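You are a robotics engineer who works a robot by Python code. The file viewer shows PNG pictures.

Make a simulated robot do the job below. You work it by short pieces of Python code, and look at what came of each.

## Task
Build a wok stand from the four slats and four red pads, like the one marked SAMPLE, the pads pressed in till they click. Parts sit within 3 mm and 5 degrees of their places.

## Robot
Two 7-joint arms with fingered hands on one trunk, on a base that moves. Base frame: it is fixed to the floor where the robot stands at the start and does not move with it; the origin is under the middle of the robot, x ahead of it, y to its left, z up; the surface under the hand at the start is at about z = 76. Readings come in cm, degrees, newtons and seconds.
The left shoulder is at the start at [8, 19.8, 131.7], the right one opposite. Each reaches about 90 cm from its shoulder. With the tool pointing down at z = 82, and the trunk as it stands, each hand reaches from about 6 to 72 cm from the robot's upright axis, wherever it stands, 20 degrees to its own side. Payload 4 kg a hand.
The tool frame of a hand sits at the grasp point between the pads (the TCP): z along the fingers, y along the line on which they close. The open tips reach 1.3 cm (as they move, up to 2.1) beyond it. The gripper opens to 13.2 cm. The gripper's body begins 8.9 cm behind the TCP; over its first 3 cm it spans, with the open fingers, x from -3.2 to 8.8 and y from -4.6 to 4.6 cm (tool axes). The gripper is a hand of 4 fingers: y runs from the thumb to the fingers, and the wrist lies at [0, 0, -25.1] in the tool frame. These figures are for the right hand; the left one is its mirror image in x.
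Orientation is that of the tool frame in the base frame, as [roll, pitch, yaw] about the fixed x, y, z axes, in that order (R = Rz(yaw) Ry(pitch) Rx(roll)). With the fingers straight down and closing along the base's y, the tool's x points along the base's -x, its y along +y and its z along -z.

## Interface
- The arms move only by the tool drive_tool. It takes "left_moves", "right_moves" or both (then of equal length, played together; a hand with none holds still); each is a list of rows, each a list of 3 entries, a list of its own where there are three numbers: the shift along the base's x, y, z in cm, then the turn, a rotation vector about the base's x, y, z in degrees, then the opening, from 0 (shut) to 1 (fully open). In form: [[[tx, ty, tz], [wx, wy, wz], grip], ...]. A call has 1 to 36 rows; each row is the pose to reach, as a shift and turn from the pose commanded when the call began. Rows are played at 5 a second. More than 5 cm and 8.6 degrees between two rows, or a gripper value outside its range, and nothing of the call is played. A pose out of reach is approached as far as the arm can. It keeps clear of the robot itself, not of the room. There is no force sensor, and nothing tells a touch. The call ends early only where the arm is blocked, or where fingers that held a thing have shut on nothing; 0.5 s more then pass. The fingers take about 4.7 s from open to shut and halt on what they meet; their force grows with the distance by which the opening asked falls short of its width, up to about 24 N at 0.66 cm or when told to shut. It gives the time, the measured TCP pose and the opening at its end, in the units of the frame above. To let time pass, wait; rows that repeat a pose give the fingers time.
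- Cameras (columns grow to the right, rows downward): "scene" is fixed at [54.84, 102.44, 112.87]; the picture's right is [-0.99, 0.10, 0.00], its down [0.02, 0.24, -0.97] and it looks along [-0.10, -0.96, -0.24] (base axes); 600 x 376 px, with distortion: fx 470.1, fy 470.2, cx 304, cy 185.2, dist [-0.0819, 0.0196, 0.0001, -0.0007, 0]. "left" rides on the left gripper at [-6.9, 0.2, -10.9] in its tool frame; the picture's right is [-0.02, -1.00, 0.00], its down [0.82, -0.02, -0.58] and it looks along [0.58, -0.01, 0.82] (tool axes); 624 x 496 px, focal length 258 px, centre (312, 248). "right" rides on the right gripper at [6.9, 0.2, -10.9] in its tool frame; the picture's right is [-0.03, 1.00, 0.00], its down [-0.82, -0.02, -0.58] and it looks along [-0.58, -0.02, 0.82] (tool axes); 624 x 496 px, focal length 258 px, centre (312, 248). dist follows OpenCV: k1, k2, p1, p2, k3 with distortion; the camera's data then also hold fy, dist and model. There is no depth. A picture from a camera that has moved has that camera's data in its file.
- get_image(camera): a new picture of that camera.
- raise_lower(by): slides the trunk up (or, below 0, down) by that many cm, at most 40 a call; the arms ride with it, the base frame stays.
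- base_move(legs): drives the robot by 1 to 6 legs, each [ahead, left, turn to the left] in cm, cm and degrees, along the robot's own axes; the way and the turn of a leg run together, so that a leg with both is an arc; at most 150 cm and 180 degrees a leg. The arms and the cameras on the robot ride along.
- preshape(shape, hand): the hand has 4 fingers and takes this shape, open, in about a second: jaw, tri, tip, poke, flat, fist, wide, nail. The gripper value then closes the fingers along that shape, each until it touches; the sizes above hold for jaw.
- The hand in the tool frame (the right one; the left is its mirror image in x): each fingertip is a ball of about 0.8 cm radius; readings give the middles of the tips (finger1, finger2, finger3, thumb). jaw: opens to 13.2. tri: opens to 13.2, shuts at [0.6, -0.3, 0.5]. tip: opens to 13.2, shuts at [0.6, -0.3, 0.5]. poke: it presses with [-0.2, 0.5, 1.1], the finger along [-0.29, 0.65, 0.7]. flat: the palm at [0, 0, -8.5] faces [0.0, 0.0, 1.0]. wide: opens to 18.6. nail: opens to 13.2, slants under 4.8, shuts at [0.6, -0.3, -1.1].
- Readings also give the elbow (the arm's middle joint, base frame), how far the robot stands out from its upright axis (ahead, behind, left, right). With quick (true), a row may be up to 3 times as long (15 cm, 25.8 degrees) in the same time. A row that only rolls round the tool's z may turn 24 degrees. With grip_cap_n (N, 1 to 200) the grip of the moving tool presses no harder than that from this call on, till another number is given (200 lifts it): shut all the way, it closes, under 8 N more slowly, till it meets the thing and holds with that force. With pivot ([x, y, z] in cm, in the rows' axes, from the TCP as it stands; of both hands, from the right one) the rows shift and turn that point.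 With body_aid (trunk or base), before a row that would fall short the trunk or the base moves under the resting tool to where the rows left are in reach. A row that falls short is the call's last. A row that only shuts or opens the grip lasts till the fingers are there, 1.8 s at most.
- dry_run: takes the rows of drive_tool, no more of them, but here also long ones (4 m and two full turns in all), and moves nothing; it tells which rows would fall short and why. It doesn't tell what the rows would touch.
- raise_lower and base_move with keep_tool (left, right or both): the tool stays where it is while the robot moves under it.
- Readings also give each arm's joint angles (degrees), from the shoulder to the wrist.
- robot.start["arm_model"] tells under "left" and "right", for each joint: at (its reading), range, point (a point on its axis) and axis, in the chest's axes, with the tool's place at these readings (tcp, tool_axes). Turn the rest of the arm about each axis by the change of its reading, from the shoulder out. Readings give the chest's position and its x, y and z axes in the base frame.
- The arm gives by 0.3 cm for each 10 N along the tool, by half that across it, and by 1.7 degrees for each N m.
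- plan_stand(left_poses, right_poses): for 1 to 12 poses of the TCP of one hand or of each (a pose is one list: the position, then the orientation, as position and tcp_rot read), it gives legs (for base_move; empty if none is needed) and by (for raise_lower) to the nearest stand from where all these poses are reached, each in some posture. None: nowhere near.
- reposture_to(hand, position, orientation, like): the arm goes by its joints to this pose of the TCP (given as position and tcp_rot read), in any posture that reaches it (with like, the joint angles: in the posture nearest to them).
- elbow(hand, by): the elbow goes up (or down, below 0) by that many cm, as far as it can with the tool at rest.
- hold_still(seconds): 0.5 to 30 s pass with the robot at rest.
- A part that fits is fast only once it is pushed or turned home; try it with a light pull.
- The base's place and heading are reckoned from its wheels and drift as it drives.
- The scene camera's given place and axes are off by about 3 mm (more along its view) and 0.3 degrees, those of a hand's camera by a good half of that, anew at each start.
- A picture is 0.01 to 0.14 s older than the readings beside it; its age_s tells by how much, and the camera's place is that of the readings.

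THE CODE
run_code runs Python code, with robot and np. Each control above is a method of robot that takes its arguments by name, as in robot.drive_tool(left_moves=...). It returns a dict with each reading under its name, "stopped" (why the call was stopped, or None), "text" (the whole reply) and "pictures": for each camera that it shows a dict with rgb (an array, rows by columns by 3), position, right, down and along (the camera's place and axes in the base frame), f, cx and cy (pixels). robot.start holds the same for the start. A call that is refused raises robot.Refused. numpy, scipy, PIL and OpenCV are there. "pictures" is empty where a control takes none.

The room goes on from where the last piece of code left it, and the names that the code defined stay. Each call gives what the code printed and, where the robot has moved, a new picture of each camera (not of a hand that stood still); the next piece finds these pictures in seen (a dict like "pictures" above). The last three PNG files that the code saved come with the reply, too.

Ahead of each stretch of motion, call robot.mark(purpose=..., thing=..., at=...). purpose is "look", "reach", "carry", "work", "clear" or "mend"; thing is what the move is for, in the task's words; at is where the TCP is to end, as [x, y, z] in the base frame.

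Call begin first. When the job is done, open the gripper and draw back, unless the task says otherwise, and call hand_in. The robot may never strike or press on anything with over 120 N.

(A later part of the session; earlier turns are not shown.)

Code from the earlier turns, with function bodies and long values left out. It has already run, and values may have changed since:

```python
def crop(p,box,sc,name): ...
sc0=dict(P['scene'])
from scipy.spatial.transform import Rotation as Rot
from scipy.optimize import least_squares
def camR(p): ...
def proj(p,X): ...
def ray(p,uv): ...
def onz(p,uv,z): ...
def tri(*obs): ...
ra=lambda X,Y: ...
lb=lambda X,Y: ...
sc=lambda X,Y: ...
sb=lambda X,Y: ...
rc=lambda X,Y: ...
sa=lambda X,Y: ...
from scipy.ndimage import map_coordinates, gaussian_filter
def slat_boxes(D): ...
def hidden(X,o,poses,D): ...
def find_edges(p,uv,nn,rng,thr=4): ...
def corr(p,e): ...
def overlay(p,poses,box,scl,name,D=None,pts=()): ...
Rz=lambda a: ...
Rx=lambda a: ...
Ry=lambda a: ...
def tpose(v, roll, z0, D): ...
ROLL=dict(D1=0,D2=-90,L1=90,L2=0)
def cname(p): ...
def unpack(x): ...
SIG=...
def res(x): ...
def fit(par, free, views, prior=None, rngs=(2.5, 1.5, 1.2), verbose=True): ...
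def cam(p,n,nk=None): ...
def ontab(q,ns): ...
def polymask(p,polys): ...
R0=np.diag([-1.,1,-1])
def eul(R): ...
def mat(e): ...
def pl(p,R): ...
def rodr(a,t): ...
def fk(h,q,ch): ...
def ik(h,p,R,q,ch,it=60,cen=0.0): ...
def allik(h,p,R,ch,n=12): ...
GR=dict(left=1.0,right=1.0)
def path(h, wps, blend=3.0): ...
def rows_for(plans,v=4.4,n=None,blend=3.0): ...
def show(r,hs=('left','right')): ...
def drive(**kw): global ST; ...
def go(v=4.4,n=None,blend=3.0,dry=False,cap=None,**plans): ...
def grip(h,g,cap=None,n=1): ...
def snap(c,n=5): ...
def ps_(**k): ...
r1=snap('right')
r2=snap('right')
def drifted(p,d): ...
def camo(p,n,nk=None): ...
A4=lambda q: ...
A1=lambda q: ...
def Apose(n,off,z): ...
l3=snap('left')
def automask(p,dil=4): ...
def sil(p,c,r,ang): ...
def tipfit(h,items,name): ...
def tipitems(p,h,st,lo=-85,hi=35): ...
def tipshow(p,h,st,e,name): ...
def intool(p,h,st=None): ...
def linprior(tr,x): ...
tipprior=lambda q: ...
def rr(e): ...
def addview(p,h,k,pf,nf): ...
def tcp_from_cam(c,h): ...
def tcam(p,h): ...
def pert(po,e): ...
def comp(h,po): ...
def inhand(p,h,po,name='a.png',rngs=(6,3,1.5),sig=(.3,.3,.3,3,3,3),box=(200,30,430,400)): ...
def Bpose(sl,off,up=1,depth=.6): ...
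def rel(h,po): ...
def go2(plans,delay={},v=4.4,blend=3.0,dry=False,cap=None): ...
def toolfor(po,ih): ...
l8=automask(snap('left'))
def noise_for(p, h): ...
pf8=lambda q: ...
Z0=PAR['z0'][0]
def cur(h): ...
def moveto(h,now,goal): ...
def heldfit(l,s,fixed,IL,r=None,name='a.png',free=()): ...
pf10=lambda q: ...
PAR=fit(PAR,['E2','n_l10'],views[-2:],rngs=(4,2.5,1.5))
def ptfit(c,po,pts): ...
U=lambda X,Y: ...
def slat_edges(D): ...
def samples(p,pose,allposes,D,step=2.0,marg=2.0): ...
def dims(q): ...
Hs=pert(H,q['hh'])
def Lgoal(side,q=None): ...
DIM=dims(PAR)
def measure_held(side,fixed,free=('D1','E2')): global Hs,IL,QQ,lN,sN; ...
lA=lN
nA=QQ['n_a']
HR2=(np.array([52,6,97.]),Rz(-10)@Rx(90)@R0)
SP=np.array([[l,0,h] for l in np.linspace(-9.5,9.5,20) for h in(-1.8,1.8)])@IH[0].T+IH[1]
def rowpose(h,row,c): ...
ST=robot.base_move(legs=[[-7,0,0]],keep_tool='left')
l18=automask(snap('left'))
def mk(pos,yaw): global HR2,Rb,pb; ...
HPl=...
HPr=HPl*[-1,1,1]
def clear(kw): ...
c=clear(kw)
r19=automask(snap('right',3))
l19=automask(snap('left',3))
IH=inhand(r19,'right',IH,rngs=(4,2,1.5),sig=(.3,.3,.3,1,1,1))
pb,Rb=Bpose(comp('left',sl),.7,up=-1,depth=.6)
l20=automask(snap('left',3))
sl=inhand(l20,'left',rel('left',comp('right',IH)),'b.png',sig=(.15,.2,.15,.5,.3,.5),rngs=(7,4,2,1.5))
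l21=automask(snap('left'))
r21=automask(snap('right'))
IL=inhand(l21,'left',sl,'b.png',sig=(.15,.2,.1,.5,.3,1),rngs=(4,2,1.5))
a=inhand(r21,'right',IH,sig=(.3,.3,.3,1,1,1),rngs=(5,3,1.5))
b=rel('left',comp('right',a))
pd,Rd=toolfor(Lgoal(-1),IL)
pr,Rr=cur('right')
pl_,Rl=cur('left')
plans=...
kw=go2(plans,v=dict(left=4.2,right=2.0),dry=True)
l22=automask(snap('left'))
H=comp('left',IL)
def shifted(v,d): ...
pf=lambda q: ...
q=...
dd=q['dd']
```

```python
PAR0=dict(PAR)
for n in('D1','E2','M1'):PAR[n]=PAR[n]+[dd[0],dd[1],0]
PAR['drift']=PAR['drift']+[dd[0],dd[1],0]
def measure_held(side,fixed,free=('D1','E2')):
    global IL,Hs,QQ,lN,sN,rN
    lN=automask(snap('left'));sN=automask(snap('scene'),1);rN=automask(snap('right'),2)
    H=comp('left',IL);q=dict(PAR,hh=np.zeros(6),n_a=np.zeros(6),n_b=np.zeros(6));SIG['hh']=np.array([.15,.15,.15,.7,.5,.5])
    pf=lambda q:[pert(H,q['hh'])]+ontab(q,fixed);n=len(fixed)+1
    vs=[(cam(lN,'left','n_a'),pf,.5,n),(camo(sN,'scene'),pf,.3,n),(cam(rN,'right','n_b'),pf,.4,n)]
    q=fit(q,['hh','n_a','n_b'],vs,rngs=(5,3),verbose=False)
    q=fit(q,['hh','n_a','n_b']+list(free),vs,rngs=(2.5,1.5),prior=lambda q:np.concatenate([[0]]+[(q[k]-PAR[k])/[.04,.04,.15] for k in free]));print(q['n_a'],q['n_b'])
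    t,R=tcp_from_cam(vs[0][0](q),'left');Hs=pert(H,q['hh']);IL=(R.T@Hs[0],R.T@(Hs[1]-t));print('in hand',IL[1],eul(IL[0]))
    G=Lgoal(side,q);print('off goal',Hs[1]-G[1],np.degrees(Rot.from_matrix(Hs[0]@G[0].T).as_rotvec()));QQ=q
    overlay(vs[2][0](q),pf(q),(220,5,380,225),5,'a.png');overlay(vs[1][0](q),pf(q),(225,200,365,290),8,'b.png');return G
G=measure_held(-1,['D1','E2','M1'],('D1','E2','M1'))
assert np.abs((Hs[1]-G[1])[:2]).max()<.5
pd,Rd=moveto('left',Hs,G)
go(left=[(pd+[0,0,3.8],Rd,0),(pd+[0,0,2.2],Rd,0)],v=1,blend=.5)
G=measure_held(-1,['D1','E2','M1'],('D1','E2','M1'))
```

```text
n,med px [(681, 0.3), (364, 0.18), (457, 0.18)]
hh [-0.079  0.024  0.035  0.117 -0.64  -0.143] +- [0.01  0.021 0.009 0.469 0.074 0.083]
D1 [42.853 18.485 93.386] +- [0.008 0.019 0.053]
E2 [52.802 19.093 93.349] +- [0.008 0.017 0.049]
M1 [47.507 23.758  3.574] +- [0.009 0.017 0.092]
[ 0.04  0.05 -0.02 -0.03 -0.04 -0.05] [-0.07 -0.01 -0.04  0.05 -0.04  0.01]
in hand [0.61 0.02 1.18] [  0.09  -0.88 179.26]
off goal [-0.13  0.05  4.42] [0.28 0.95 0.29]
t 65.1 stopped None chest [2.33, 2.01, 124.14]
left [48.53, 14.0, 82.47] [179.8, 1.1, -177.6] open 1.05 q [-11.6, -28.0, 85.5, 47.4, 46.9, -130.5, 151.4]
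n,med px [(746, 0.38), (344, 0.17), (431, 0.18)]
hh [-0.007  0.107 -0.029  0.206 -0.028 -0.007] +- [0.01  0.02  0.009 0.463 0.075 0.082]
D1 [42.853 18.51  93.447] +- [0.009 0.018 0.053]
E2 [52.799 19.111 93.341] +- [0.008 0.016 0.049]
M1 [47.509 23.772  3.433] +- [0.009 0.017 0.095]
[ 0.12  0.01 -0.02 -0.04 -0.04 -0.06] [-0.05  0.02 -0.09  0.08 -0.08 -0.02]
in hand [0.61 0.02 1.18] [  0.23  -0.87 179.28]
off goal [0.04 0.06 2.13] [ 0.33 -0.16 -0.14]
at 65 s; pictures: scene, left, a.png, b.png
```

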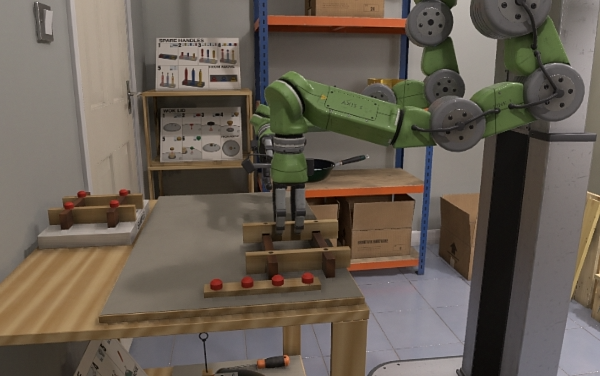

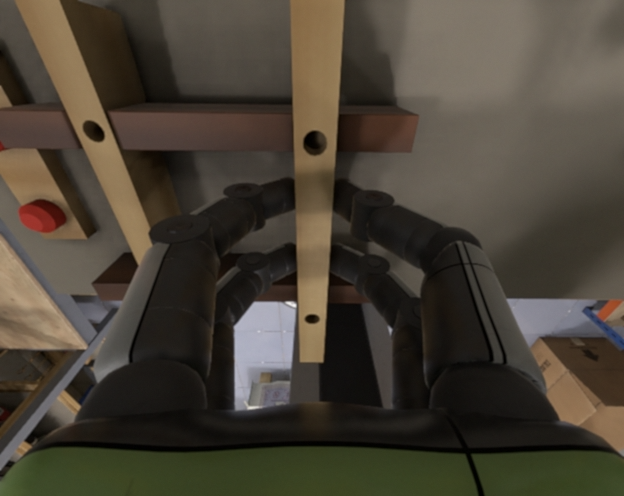

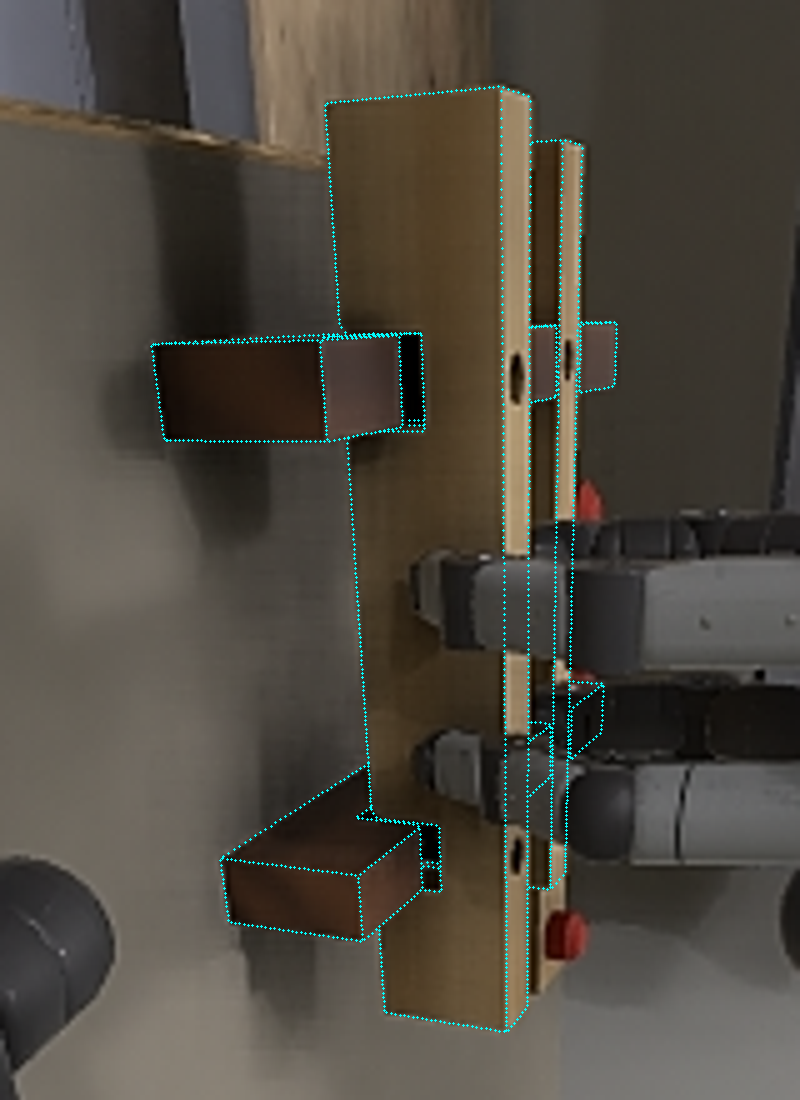

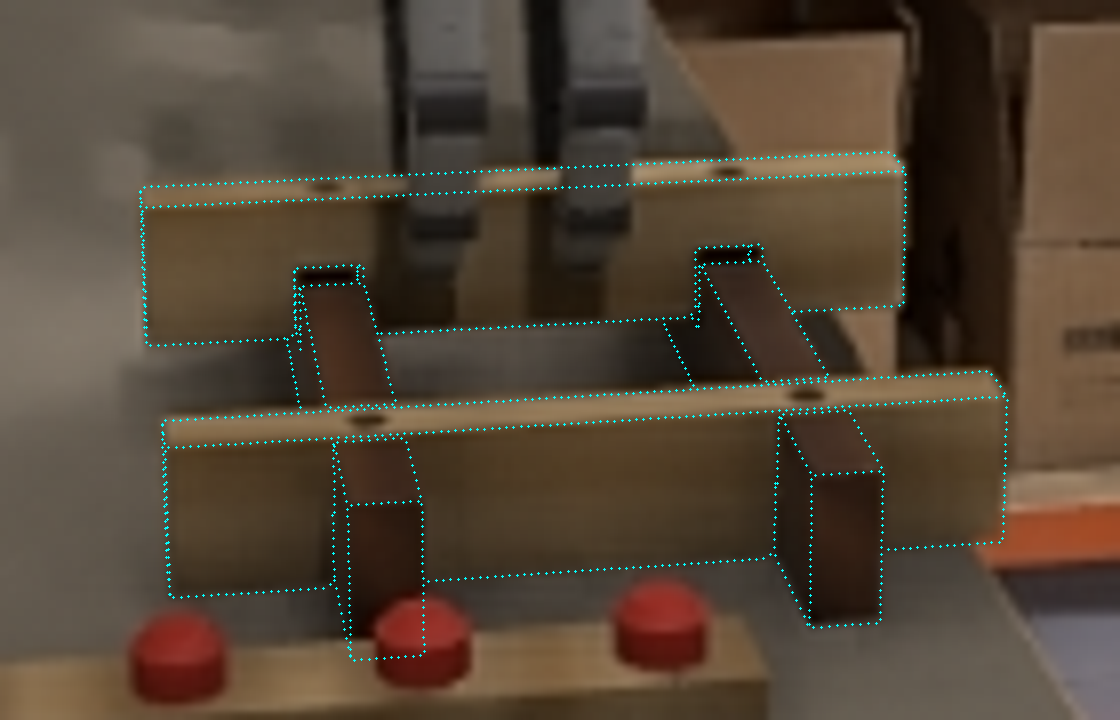

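```python
for k in('D1','E2','M1'):PAR[k]=QQ[k]
pd,Rd=moveto('left',Hs,G);Rl=cur('left')[1]
robot.mark(purpose='work',thing='second light slat, into the notches',at=pd.tolist())
go(left=[(pd+[0,0,1.8],Rl,0),(pd+[0,0,-.1],Rl,0)],v=.6,blend=.3)
G=measure_held(-1,['D1','E2','M1'],('D1','E2','M1'))
```

```text
t 66.4 stopped None chest [2.32, 2.02, 124.14]
left [48.56, 13.93, 80.41] [179.8, 1.1, -177.6] open 1.05 q [-11.7, -27.6, 82.2, 48.0, 44.4, -126.6, 149.1]
n,med px [(834, 0.34), (314, 0.21), (437, 0.18)]
hh [-0.02   0.024 -0.092 -0.208 -0.32  -0.091] +- [0.01  0.021 0.011 0.469 0.09  0.086]
D1 [42.799 18.493 93.344] +- [0.009 0.017 0.052]
E2 [52.77  19.081 93.24 ] +- [0.008 0.016 0.048]
M1 [47.505 23.778  3.369] +- [0.009 0.017 0.09 ]
[ 0.02  0.03 -0.05 -0.14 -0.05 -0.06] [-0.07  0.03 -0.09  0.11 -0.06 -0.03]
in hand [0.61 0.01 1.17] [ -0.05  -1.05 179.21]
off goal [-0.03 -0.    0.02] [ 0.01 -0.   -0.05]
at 66 s; pictures: scene, left, a.png, b.png
```

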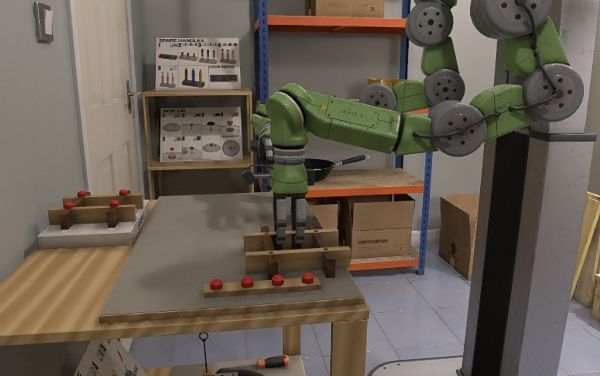

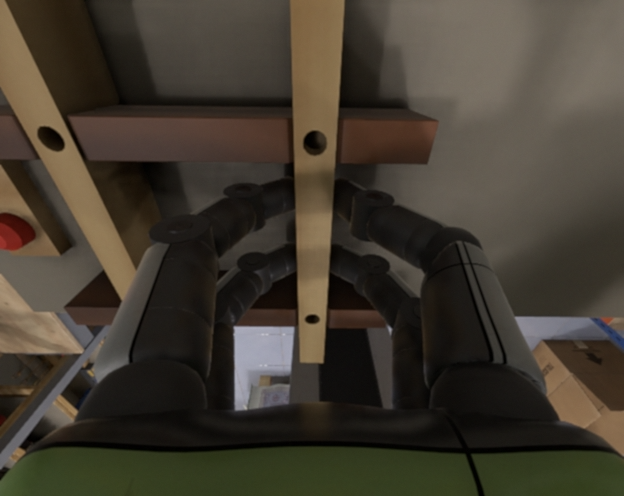

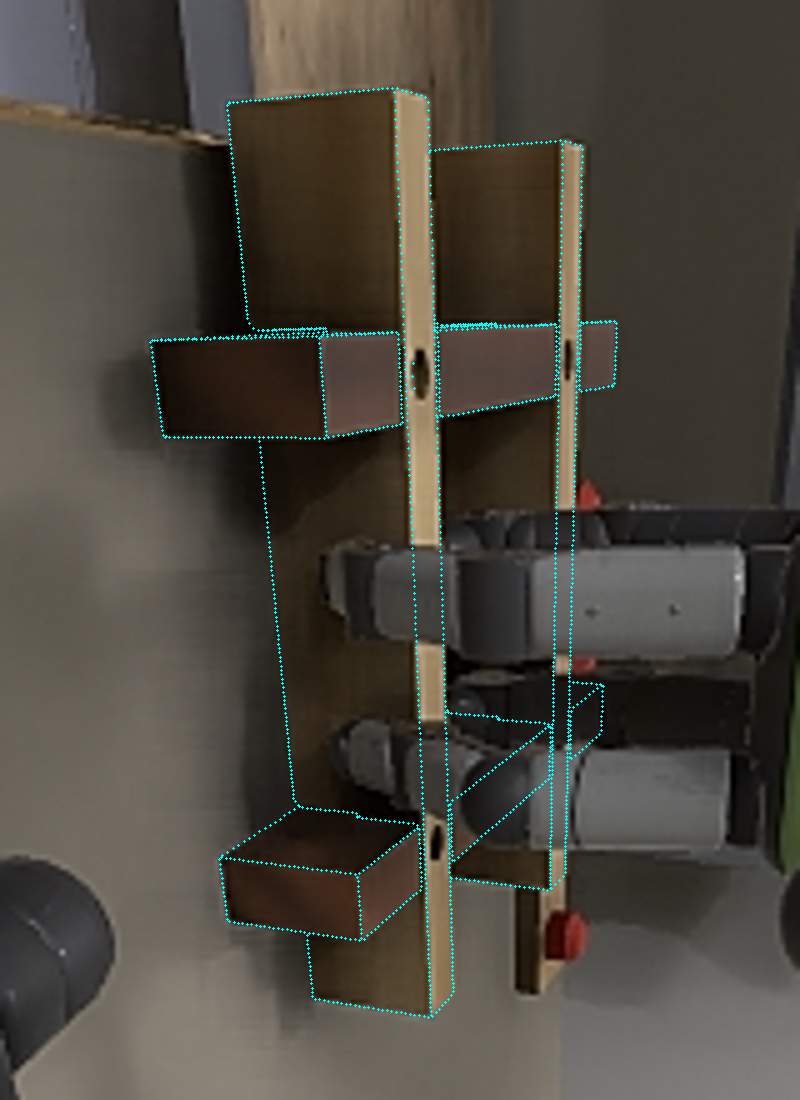

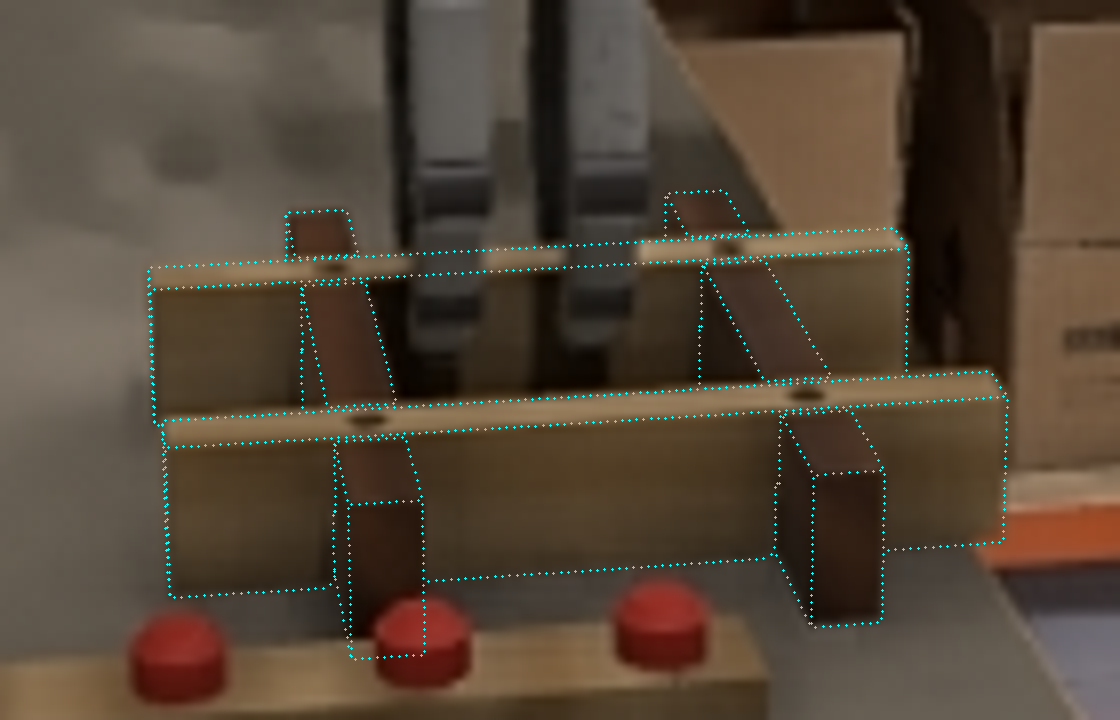

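```python
for k in('D1','E2','M1'):PAR[k]=QQ[k]
ROLL['M2']=180;PAR['M2']=np.r_[Hs[1][:2],eul(Hs[0])[2]];nR=QQ['n_b']
AN=np.linspace(0,2*np.pi,64,endpoint=False);NN=np.c_[np.cos(AN),np.sin(AN)]
def padpts(c,sh,R=np.eye(3)): # c = middle of the head's underside
    r,h1,r2,h2=sh;return np.concatenate([np.c_[NN*a,np.full(64,b)] for a,b in((r,0),(r,h1),(r2,h2))])@R.T+c
def paddist(p,c,sh,uv,R=np.eye(3)):
    h=(proj(p,padpts(c,sh,R))@NN.T).max(0);return (uv@NN.T-h).max(1)
def padcontour(p,c,rad=1.0,nofinger=True):
    im=p['rgb'].astype(float);red=im[...,0]-1.35*im[...,1]
    u0=proj(p,c+[0,0,.5])[0];rp=p['f']*rad/((c-p['position'])@p['along']);s=np.arange(0,rp*1.7+4,.25);out=[]
    for n in NN[::2]:
        q=u0+s[:,None]*n-.5
        if q[-1].min()<0 or q[-1,0]>im.shape[1]-1: continue
        v=map_coordinates(red,[q[:,1],q[:,0]],order=1);k=np.where(v>max(16,.35*v.max()))[0]
        if len(k)==0: continue
        k=k[np.r_[np.diff(k)>1,True]][0]
        if k+10>=len(s) or k<8: continue
        a,b=v[k-7],v[k+10]
        if a-b<15: continue
        seg=v[k-7:k+11];j=np.where(seg<(a+b)/2)[0][0];t=k-7+j-((a+b)/2-seg[j])/(seg[j-1]-seg[j])
        o=im[int(q[k+10,1]+.5),int(q[k+10,0]+.5)]
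        if nofinger and o[0]-o[2]<.06*o[0]+1 and o[0]<70: continue
        out.append(u0+t*.25*n)
    return np.array(out).reshape(-1,2)
sh_=[dd[0],dd[1],0]
pv=[(drifted(corr(l3,PAR['left']+PAR['n_l3']),sh_),[0,2,3]),(drifted(corr(lA,PAR['left']+nA),sh_),[1]),(drifted(corr(l8,PAR['left']+PAR['n_l8']),sh_),[0,2]),
    (drifted(corr(r2,PAR['right']+PAR['n_r2']),sh_),[2,3]),(drifted(corr(r1,PAR['right']+PAR['n_r1']),sh_),[0,1]),(camo(sc0,'scene')(PAR),[0,1,2,3]),(corr(rN,PAR['right']+nR),[3])]
x=np.r_[1,.65,.65,1.05,78.45,46.6,30.8,51.6,31.1,56.6,31.4,61.6,31.7]
for it in range(3):
    M=[(p,i,padcontour(p,np.r_[x[5+2*i:7+2*i],x[4]])) for p,ii in pv for i in ii]
    o=least_squares(lambda x:np.concatenate([paddist(p,np.r_[x[5+2*i:7+2*i],x[4]],x[:4],uv) for p,i,uv in M]),x,loss='soft_l1',f_scale=.4);x=o.x
print(np.round(x,3).tolist(),[len(m[2]) for m in M],np.median(np.abs(o.fun)))
SH=x[:4];PADS=[np.r_[x[5+2*i:7+2*i],x[4]] for i in range(4)]
overlay(pv[1][0],[],(110,105,200,185),9,'a.png',pts=padpts(PADS[1],SH))
overlay(pv[5][0],[],(200,265,330,300),10,'b.png',pts=np.concatenate([padpts(c,SH)[::2] for c in PADS]))
overlay(pv[2][0],[],(235,315,395,365),8,'c.png',pts=np.concatenate([padpts(c,SH)[::2] for c in PADS]))
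```

```text
[0.963, 0.85, 0.588, 1.243, 78.484, 46.637, 30.99, 51.621, 31.249, 56.614, 31.583, 61.611, 31.869] [32, 32, 32, 29, 32, 32, 32, 32, 32, 32, 32, 32, 32, 32, 32] 0.15910601448155148
at 66 s; pictures: a.png, b.png, c.png
```

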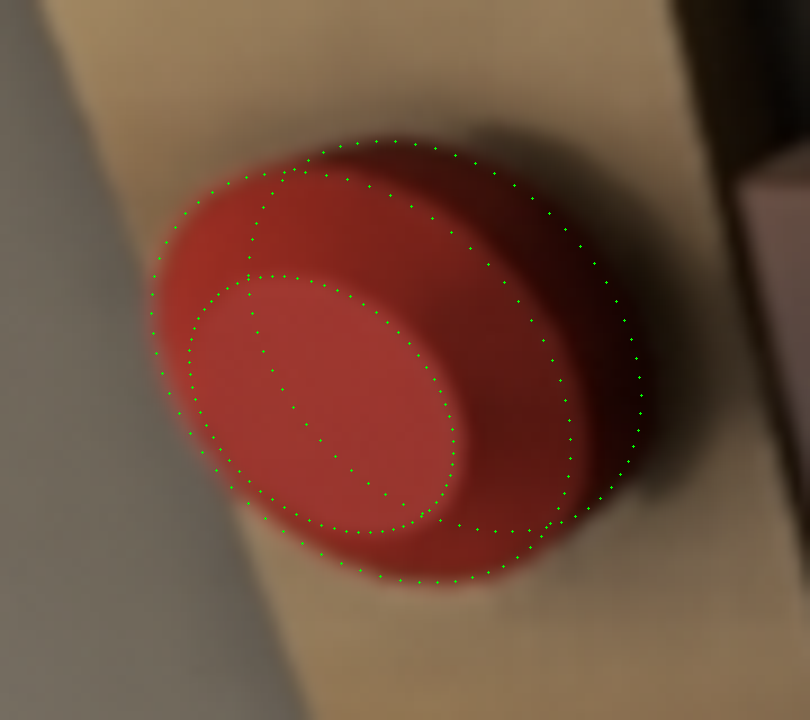

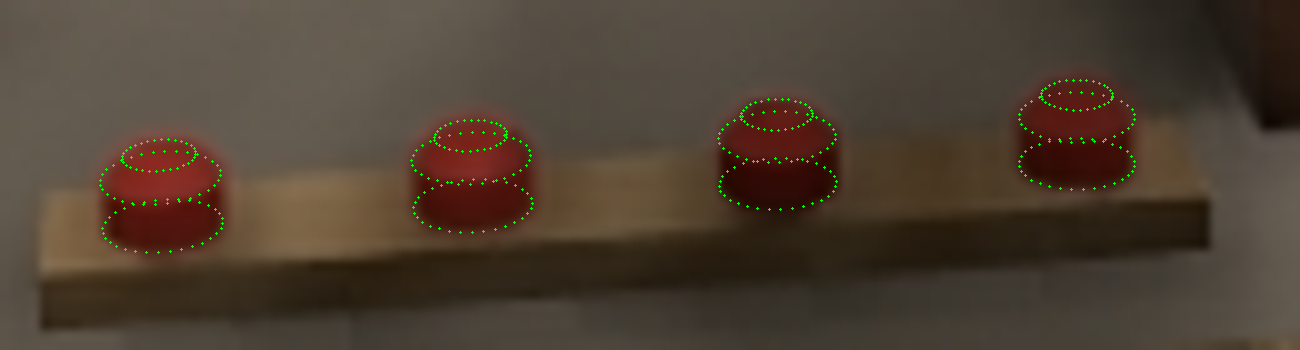

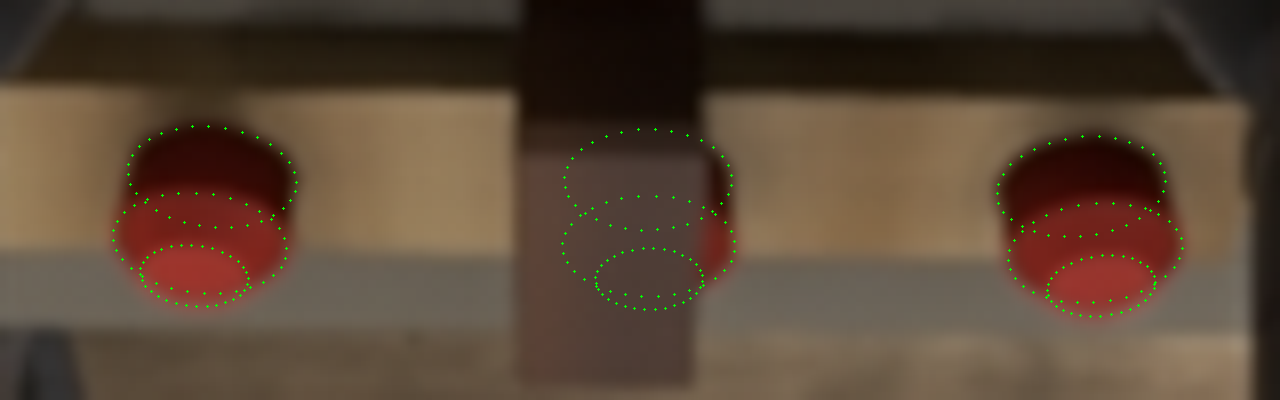

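```python
robot.mark(purpose='clear',thing='second light slat',at=(cur('left')[0]+[0,0,5]).tolist())
grip('left',.27)
lC=automask(snap('left'))
RP_=Rz(-86.6)@R0
pl_,Rl=cur('left')
plans=dict(left=[(pl_+[0,0,4.5],Rl,.3),(np.r_[PADS[0][:2]+[0,.5],85],RP_,1.0)])
kw=rows_for(plans);assert robot.dry_run(**kw)['text'].startswith('every')
robot.mark(purpose='reach',thing='first red pad',at=(PADS[0]+[0,0,1.4]).tolist())
drive(**kw);assert not ST['stopped']
ST=robot.preshape(shape='tri',hand='left');GR['left']=1.0;show(ST,['left']);print(ST['left_fingertips'])
```

```text
t 67.7 stopped None chest [2.32, 2.02, 124.14]
left [48.54, 13.93, 80.4] [179.8, 1.1, -177.6] open 3.6 q [-11.7, -27.7, 82.2, 48.0, 44.4, -126.6, 149.1]
t 71.2 stopped None chest [2.36, 2.08, 124.4]
left [46.65, 31.68, 84.87] [-179.7, -0.1, 93.4] open 13.1 q [15.1, -25.3, 76.5, 61.7, 60.6, -148.7, 49.0]
t 72.1 stopped None chest [2.35, 2.07, 124.4]
left [46.63, 31.7, 84.82] [-179.7, -0.2, 93.5] open 13.19 q [15.1, -25.3, 76.4, 61.8, 60.4, -148.5, 49.0]
[[-1.81, 7.43, 0.63], [1.81, 7.39, 0.58], [1.75, -7.36, 0.51], [-1.92, -7.44, 0.55]]
at 72 s; pictures: scene, left
```

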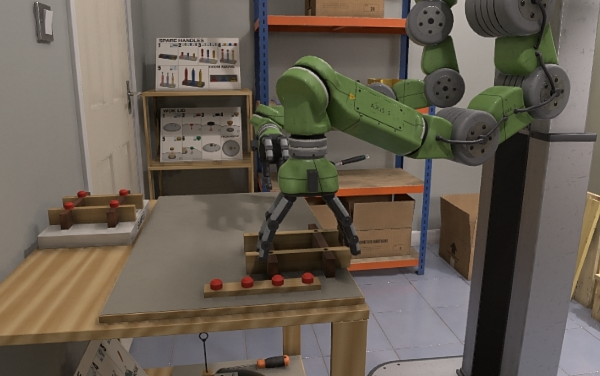

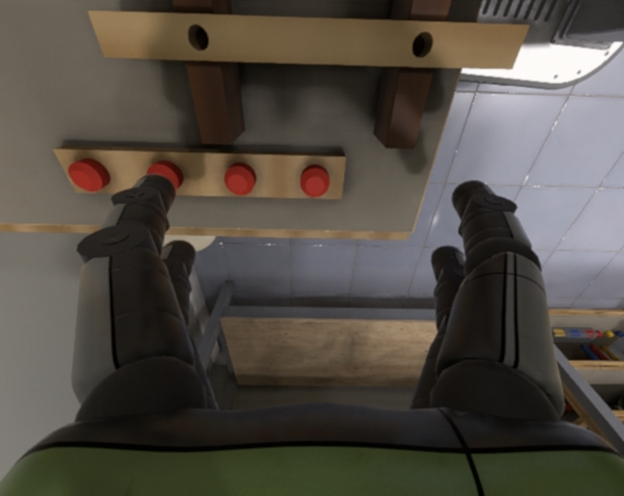

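```python
lD=automask(snap('left'))
go(left=[(np.r_[PADS[0][:2]+[.25,.6],83],RP_,.27)],n=12);print(ST['left_fingertips'])
if ST['left_opening']>4.2: grip('left',.27);print(ST['left_fingertips'])
```

```text
t 75.2 stopped None chest [2.35, 2.07, 124.4]
left [46.83, 31.56, 83.07] [179.8, -0.1, 93.4] open 3.41 q [15.2, -24.2, 71.9, 63.7, 57.4, -144.5, 45.8]
[[-1.78, 2.54, 0.49], [1.74, 2.46, 0.48], [1.81, -2.61, 0.48], [-1.9, -2.41, 0.59]]
at 75 s; pictures: scene, left
```

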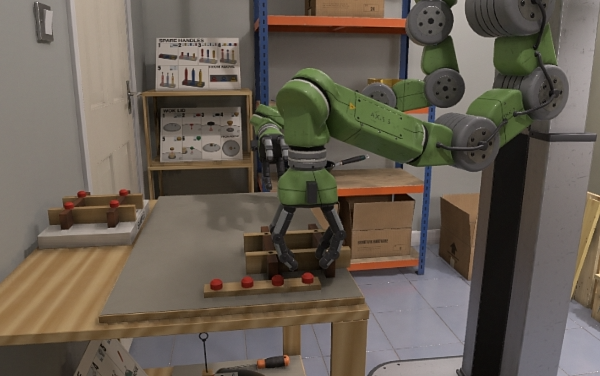

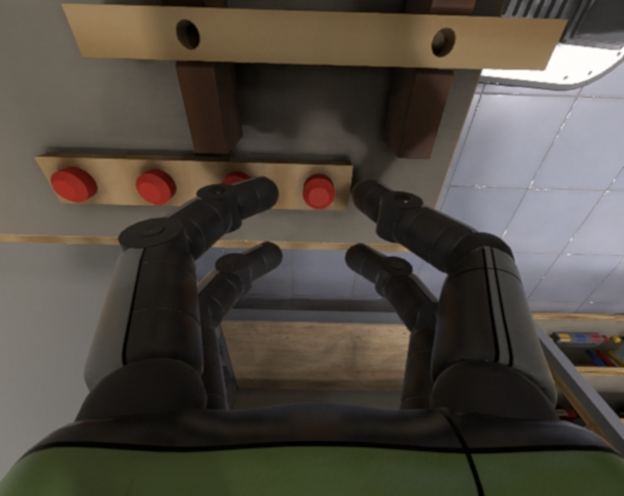

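```python
STN=['D1','E2','M1','M2'];SH=np.array([.965,.82,.6,1.22])
def locate(freestand=False,verbose=False):
    global lN,cL,TT,PAR
    lN=automask(snap('left'))
    q=dict(PAR,n_a=np.zeros(6));pf=lambda q:ontab(q,STN)
    q=fit(q,['n_a'],[(cam(lN,'left','n_a'),pf,.5,4)],rngs=(5,3,1.5),verbose=verbose)
    cL=corr(lN,PAR['left']+q['n_a']);TT=tcp_from_cam(cL,'left');print('view err',q['n_a'],'tcp',TT[0],eul(TT[1]))
def padxy(c0,p=None):
    p=p or cL;c=np.array(c0,float)
    for it in range(3):
        uv=padcontour(p,c);o=least_squares(lambda x:paddist(p,np.r_[x,c[2]],SH,uv),c[:2],loss='soft_l1',f_scale=.4);c[:2]=o.x
    print('pad',c,len(uv),round(np.median(np.abs(o.fun)),2));return c
TIP=np.array([-1.8,0,.5])
def tip_to(X,R=None):
    R=RP_ if R is None else R
    return X-R@TIP+cur('left')[0]-TT[0]
locate();c=padxy(PADS[0])
pg=tip_to(c+[0,0,.8]);print(pg)
robot.mark(purpose='reach',thing='first red pad',at=pg.tolist())
go(left=[(pg+[0,0,1.8],RP_,.25),(pg,RP_,.22)],v=1.6,blend=1.2)
locate();print('tip mid',TT[0]+TT[1]@TIP);c=padxy(c);print(ST['left_fingertips'])
sN=snap('scene');crop(sN,(265,235,345,300),12,'a.png');crop(lN,(230,140,400,280),6,'b.png')
```

```text
view err [-0.    0.01 -0.19  0.11 -0.05  0.05] tcp [46.92 31.43 83.15] [179.9    0.1   93.47]
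pad [46.65 30.99 78.48] 32 0.15
[46.52 32.91 79.64]
t 76.4 stopped None chest [2.34, 2.07, 124.4]
left [46.47, 33.04, 79.82] [179.9, -0.1, 93.0] open 3.07 q [17.4, -22.3, 64.6, 65.9, 52.5, -138.0, 38.2]
view err [ 0.07 -0.09 -0.08  0.03 -0.02  0.12] tcp [46.5  32.83 79.9 ] [179.98  -0.04  92.99]
tip mid [46.59 31.04 79.4 ]
pad [46.66 30.98 78.48] 32 0.37
[[-1.87, 2.06, 0.54], [1.88, 2.23, 0.54], [1.77, -2.15, 0.56], [-1.85, -2.3, 0.47]]
at 76 s; pictures: scene, left, a.png, b.png
```

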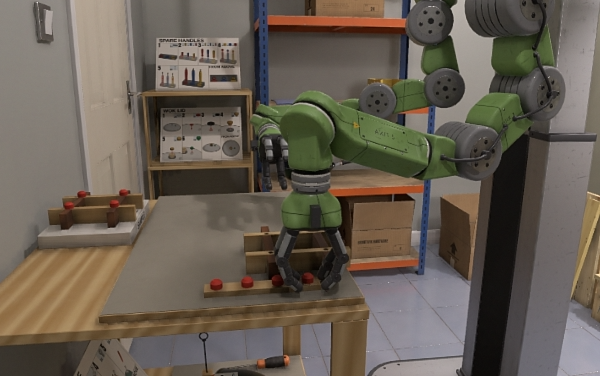

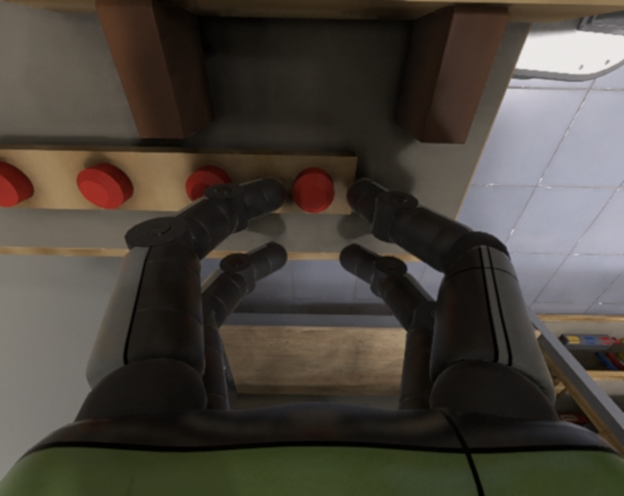

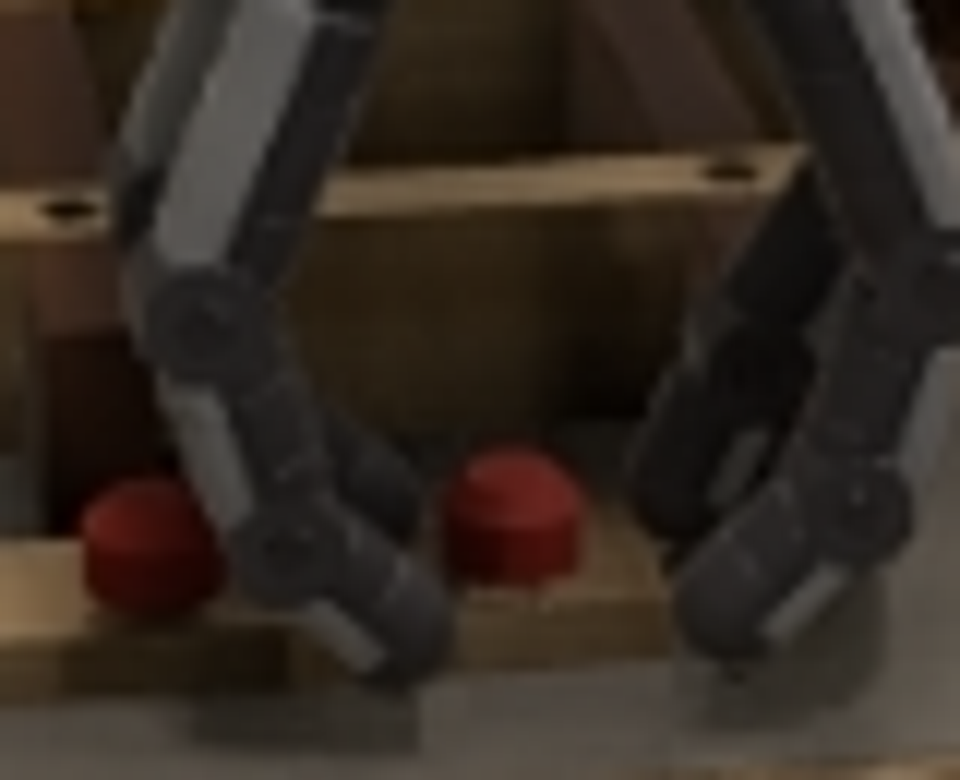

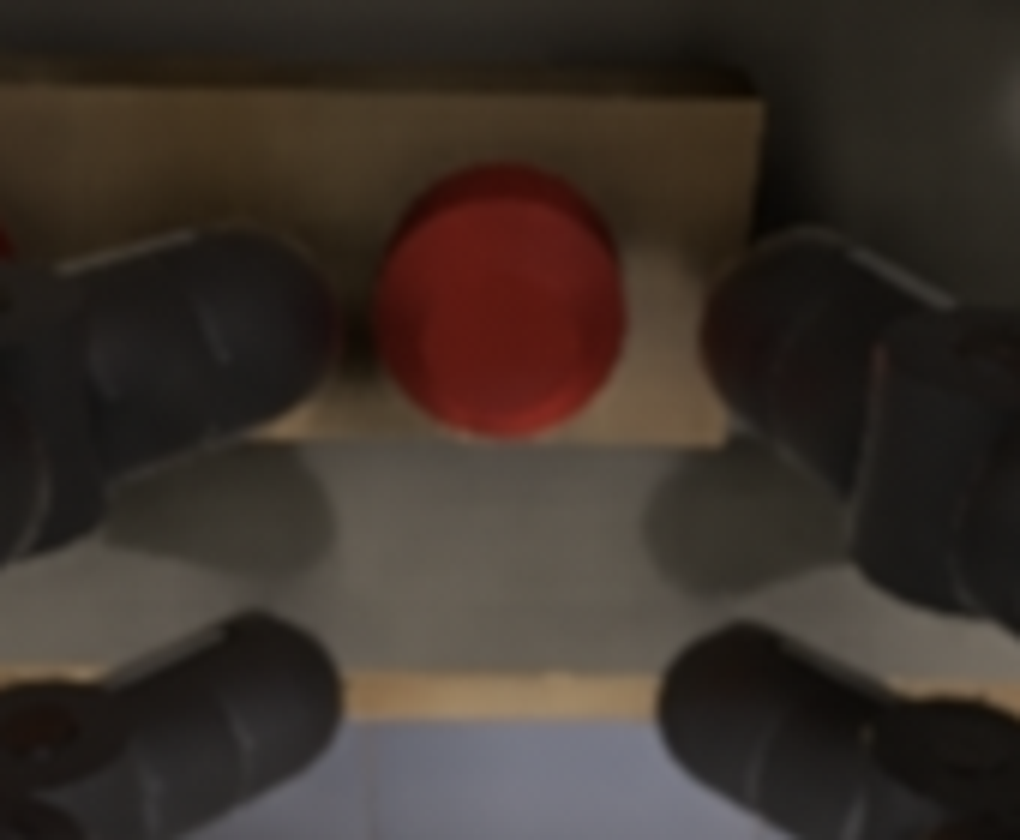

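```python
d=[.09,-.06,-.14]
drive(left_moves=[[d,[0,0,0],.19],[d,[0,0,0],0]],grip_cap_n=10);print(ST['left_fingertips'])
locate();print('tip mid',TT[0]+TT[1]@TIP);c=padxy(c)
sN=snap('scene');crop(sN,(265,235,345,300),12,'a.png');crop(lN,(230,140,400,280),6,'b.png')
```

```text
t 77.5 stopped None chest [2.22, 2.1, 124.52]
left [46.5, 32.95, 79.59] [180.0, -0.1, 93.0] open 1.96 q [17.2, -22.0, 64.4, 65.6, 52.4, -137.8, 38.2]
[[-1.8, 1.43, 0.3], [1.78, 0.62, 0.08], [1.78, -0.7, 0.05], [-1.85, -1.91, 0.47]]
view err [-0.01  0.02 -0.05  0.12 -0.05  0.09] tcp [46.56 32.86 79.8 ] [179.95   0.11  92.98]
tip mid [46.66 31.06 79.3 ]
pad [46.48 31.14 78.48] 32 0.75
at 77 s; pictures: scene, left, a.png, b.png
```

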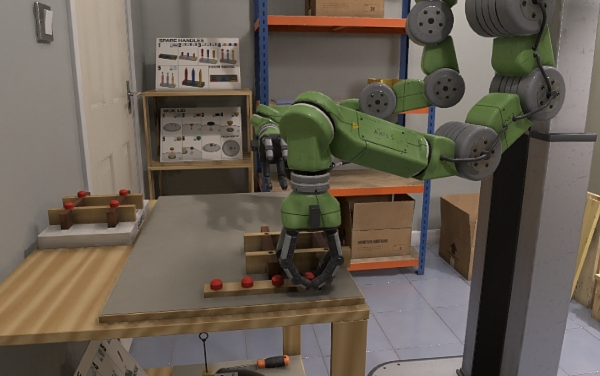

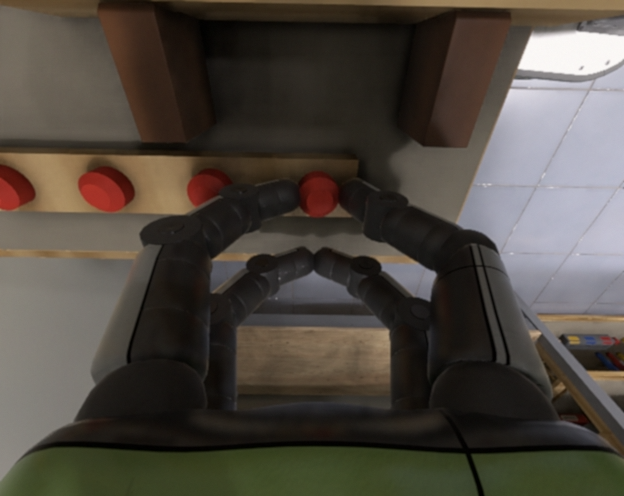

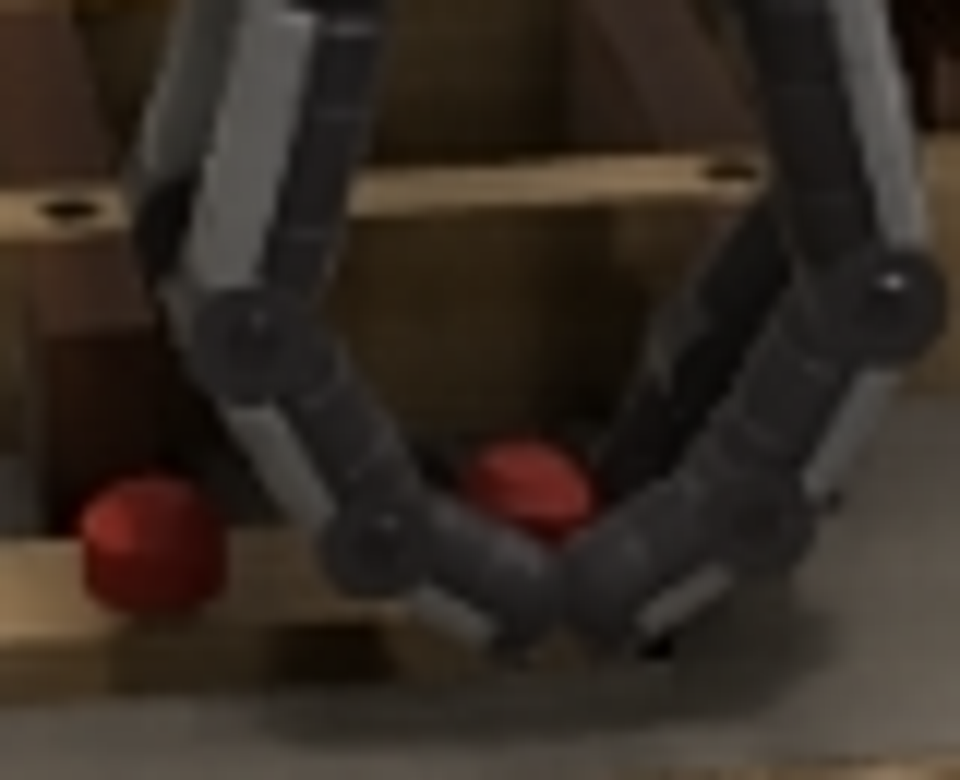

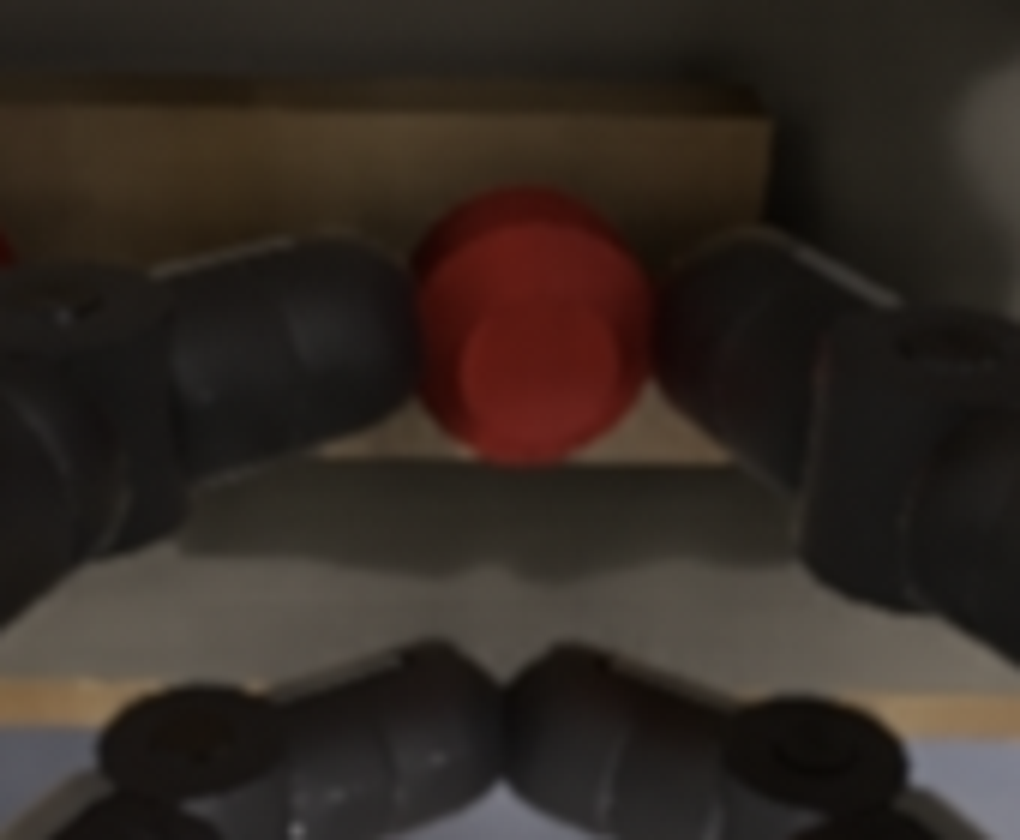

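```python
def holes():
    out={}
    for n in('M1','M2'):
        R,c=ontab(PAR,[n])[0]
        for s in(-1,1): out[n,s]=c+R@[s*DIM['s'],0,-DIM['H']/2]
    return out
print(holes())
robot.mark(purpose='carry',thing='first red pad',at=(holes()['M1',-1]+[0,1.8,1.4]).tolist())
pl_,Rl=cur('left')
go(left=[(pl_+[0,0,4.6],Rl,0)],v=1.1);print(ST['left_fingertips'])
locate()
sN=snap('scene',8);rN=snap('right');crop(sN,(265,215,345,280),12,'a.png');crop(lN,(230,140,400,280),6,'b.png');crop(rN,(320,70,400,150),12,'c.png')
```

```text
{('M1', -1): array([42.52, 23.48, 81.  ]), ('M1', 1): array([52.49, 24.07, 81.  ]), ('M2', -1): array([43.06, 13.51, 81.  ]), ('M2', 1): array([53.02, 14.09, 81.  ])}
t 79.3 stopped None chest [2.27, 2.12, 124.52]
left [46.45, 32.8, 84.01] [179.9, -0.1, 93.0] open 1.59 q [17.1, -24.8, 74.8, 62.1, 58.6, -146.0, 44.6]
[[-1.83, 1.53, 0.4], [1.79, 0.95, 0.25], [1.81, -0.94, 0.28], [-1.89, -1.68, 0.48]]
view err [-0.   -0.07 -0.13  0.01 -0.05  0.01] tcp [46.6  32.65 84.16] [179.92   0.04  92.98]
at 79 s; pictures: scene, left, a.png, b.png, c.png
```

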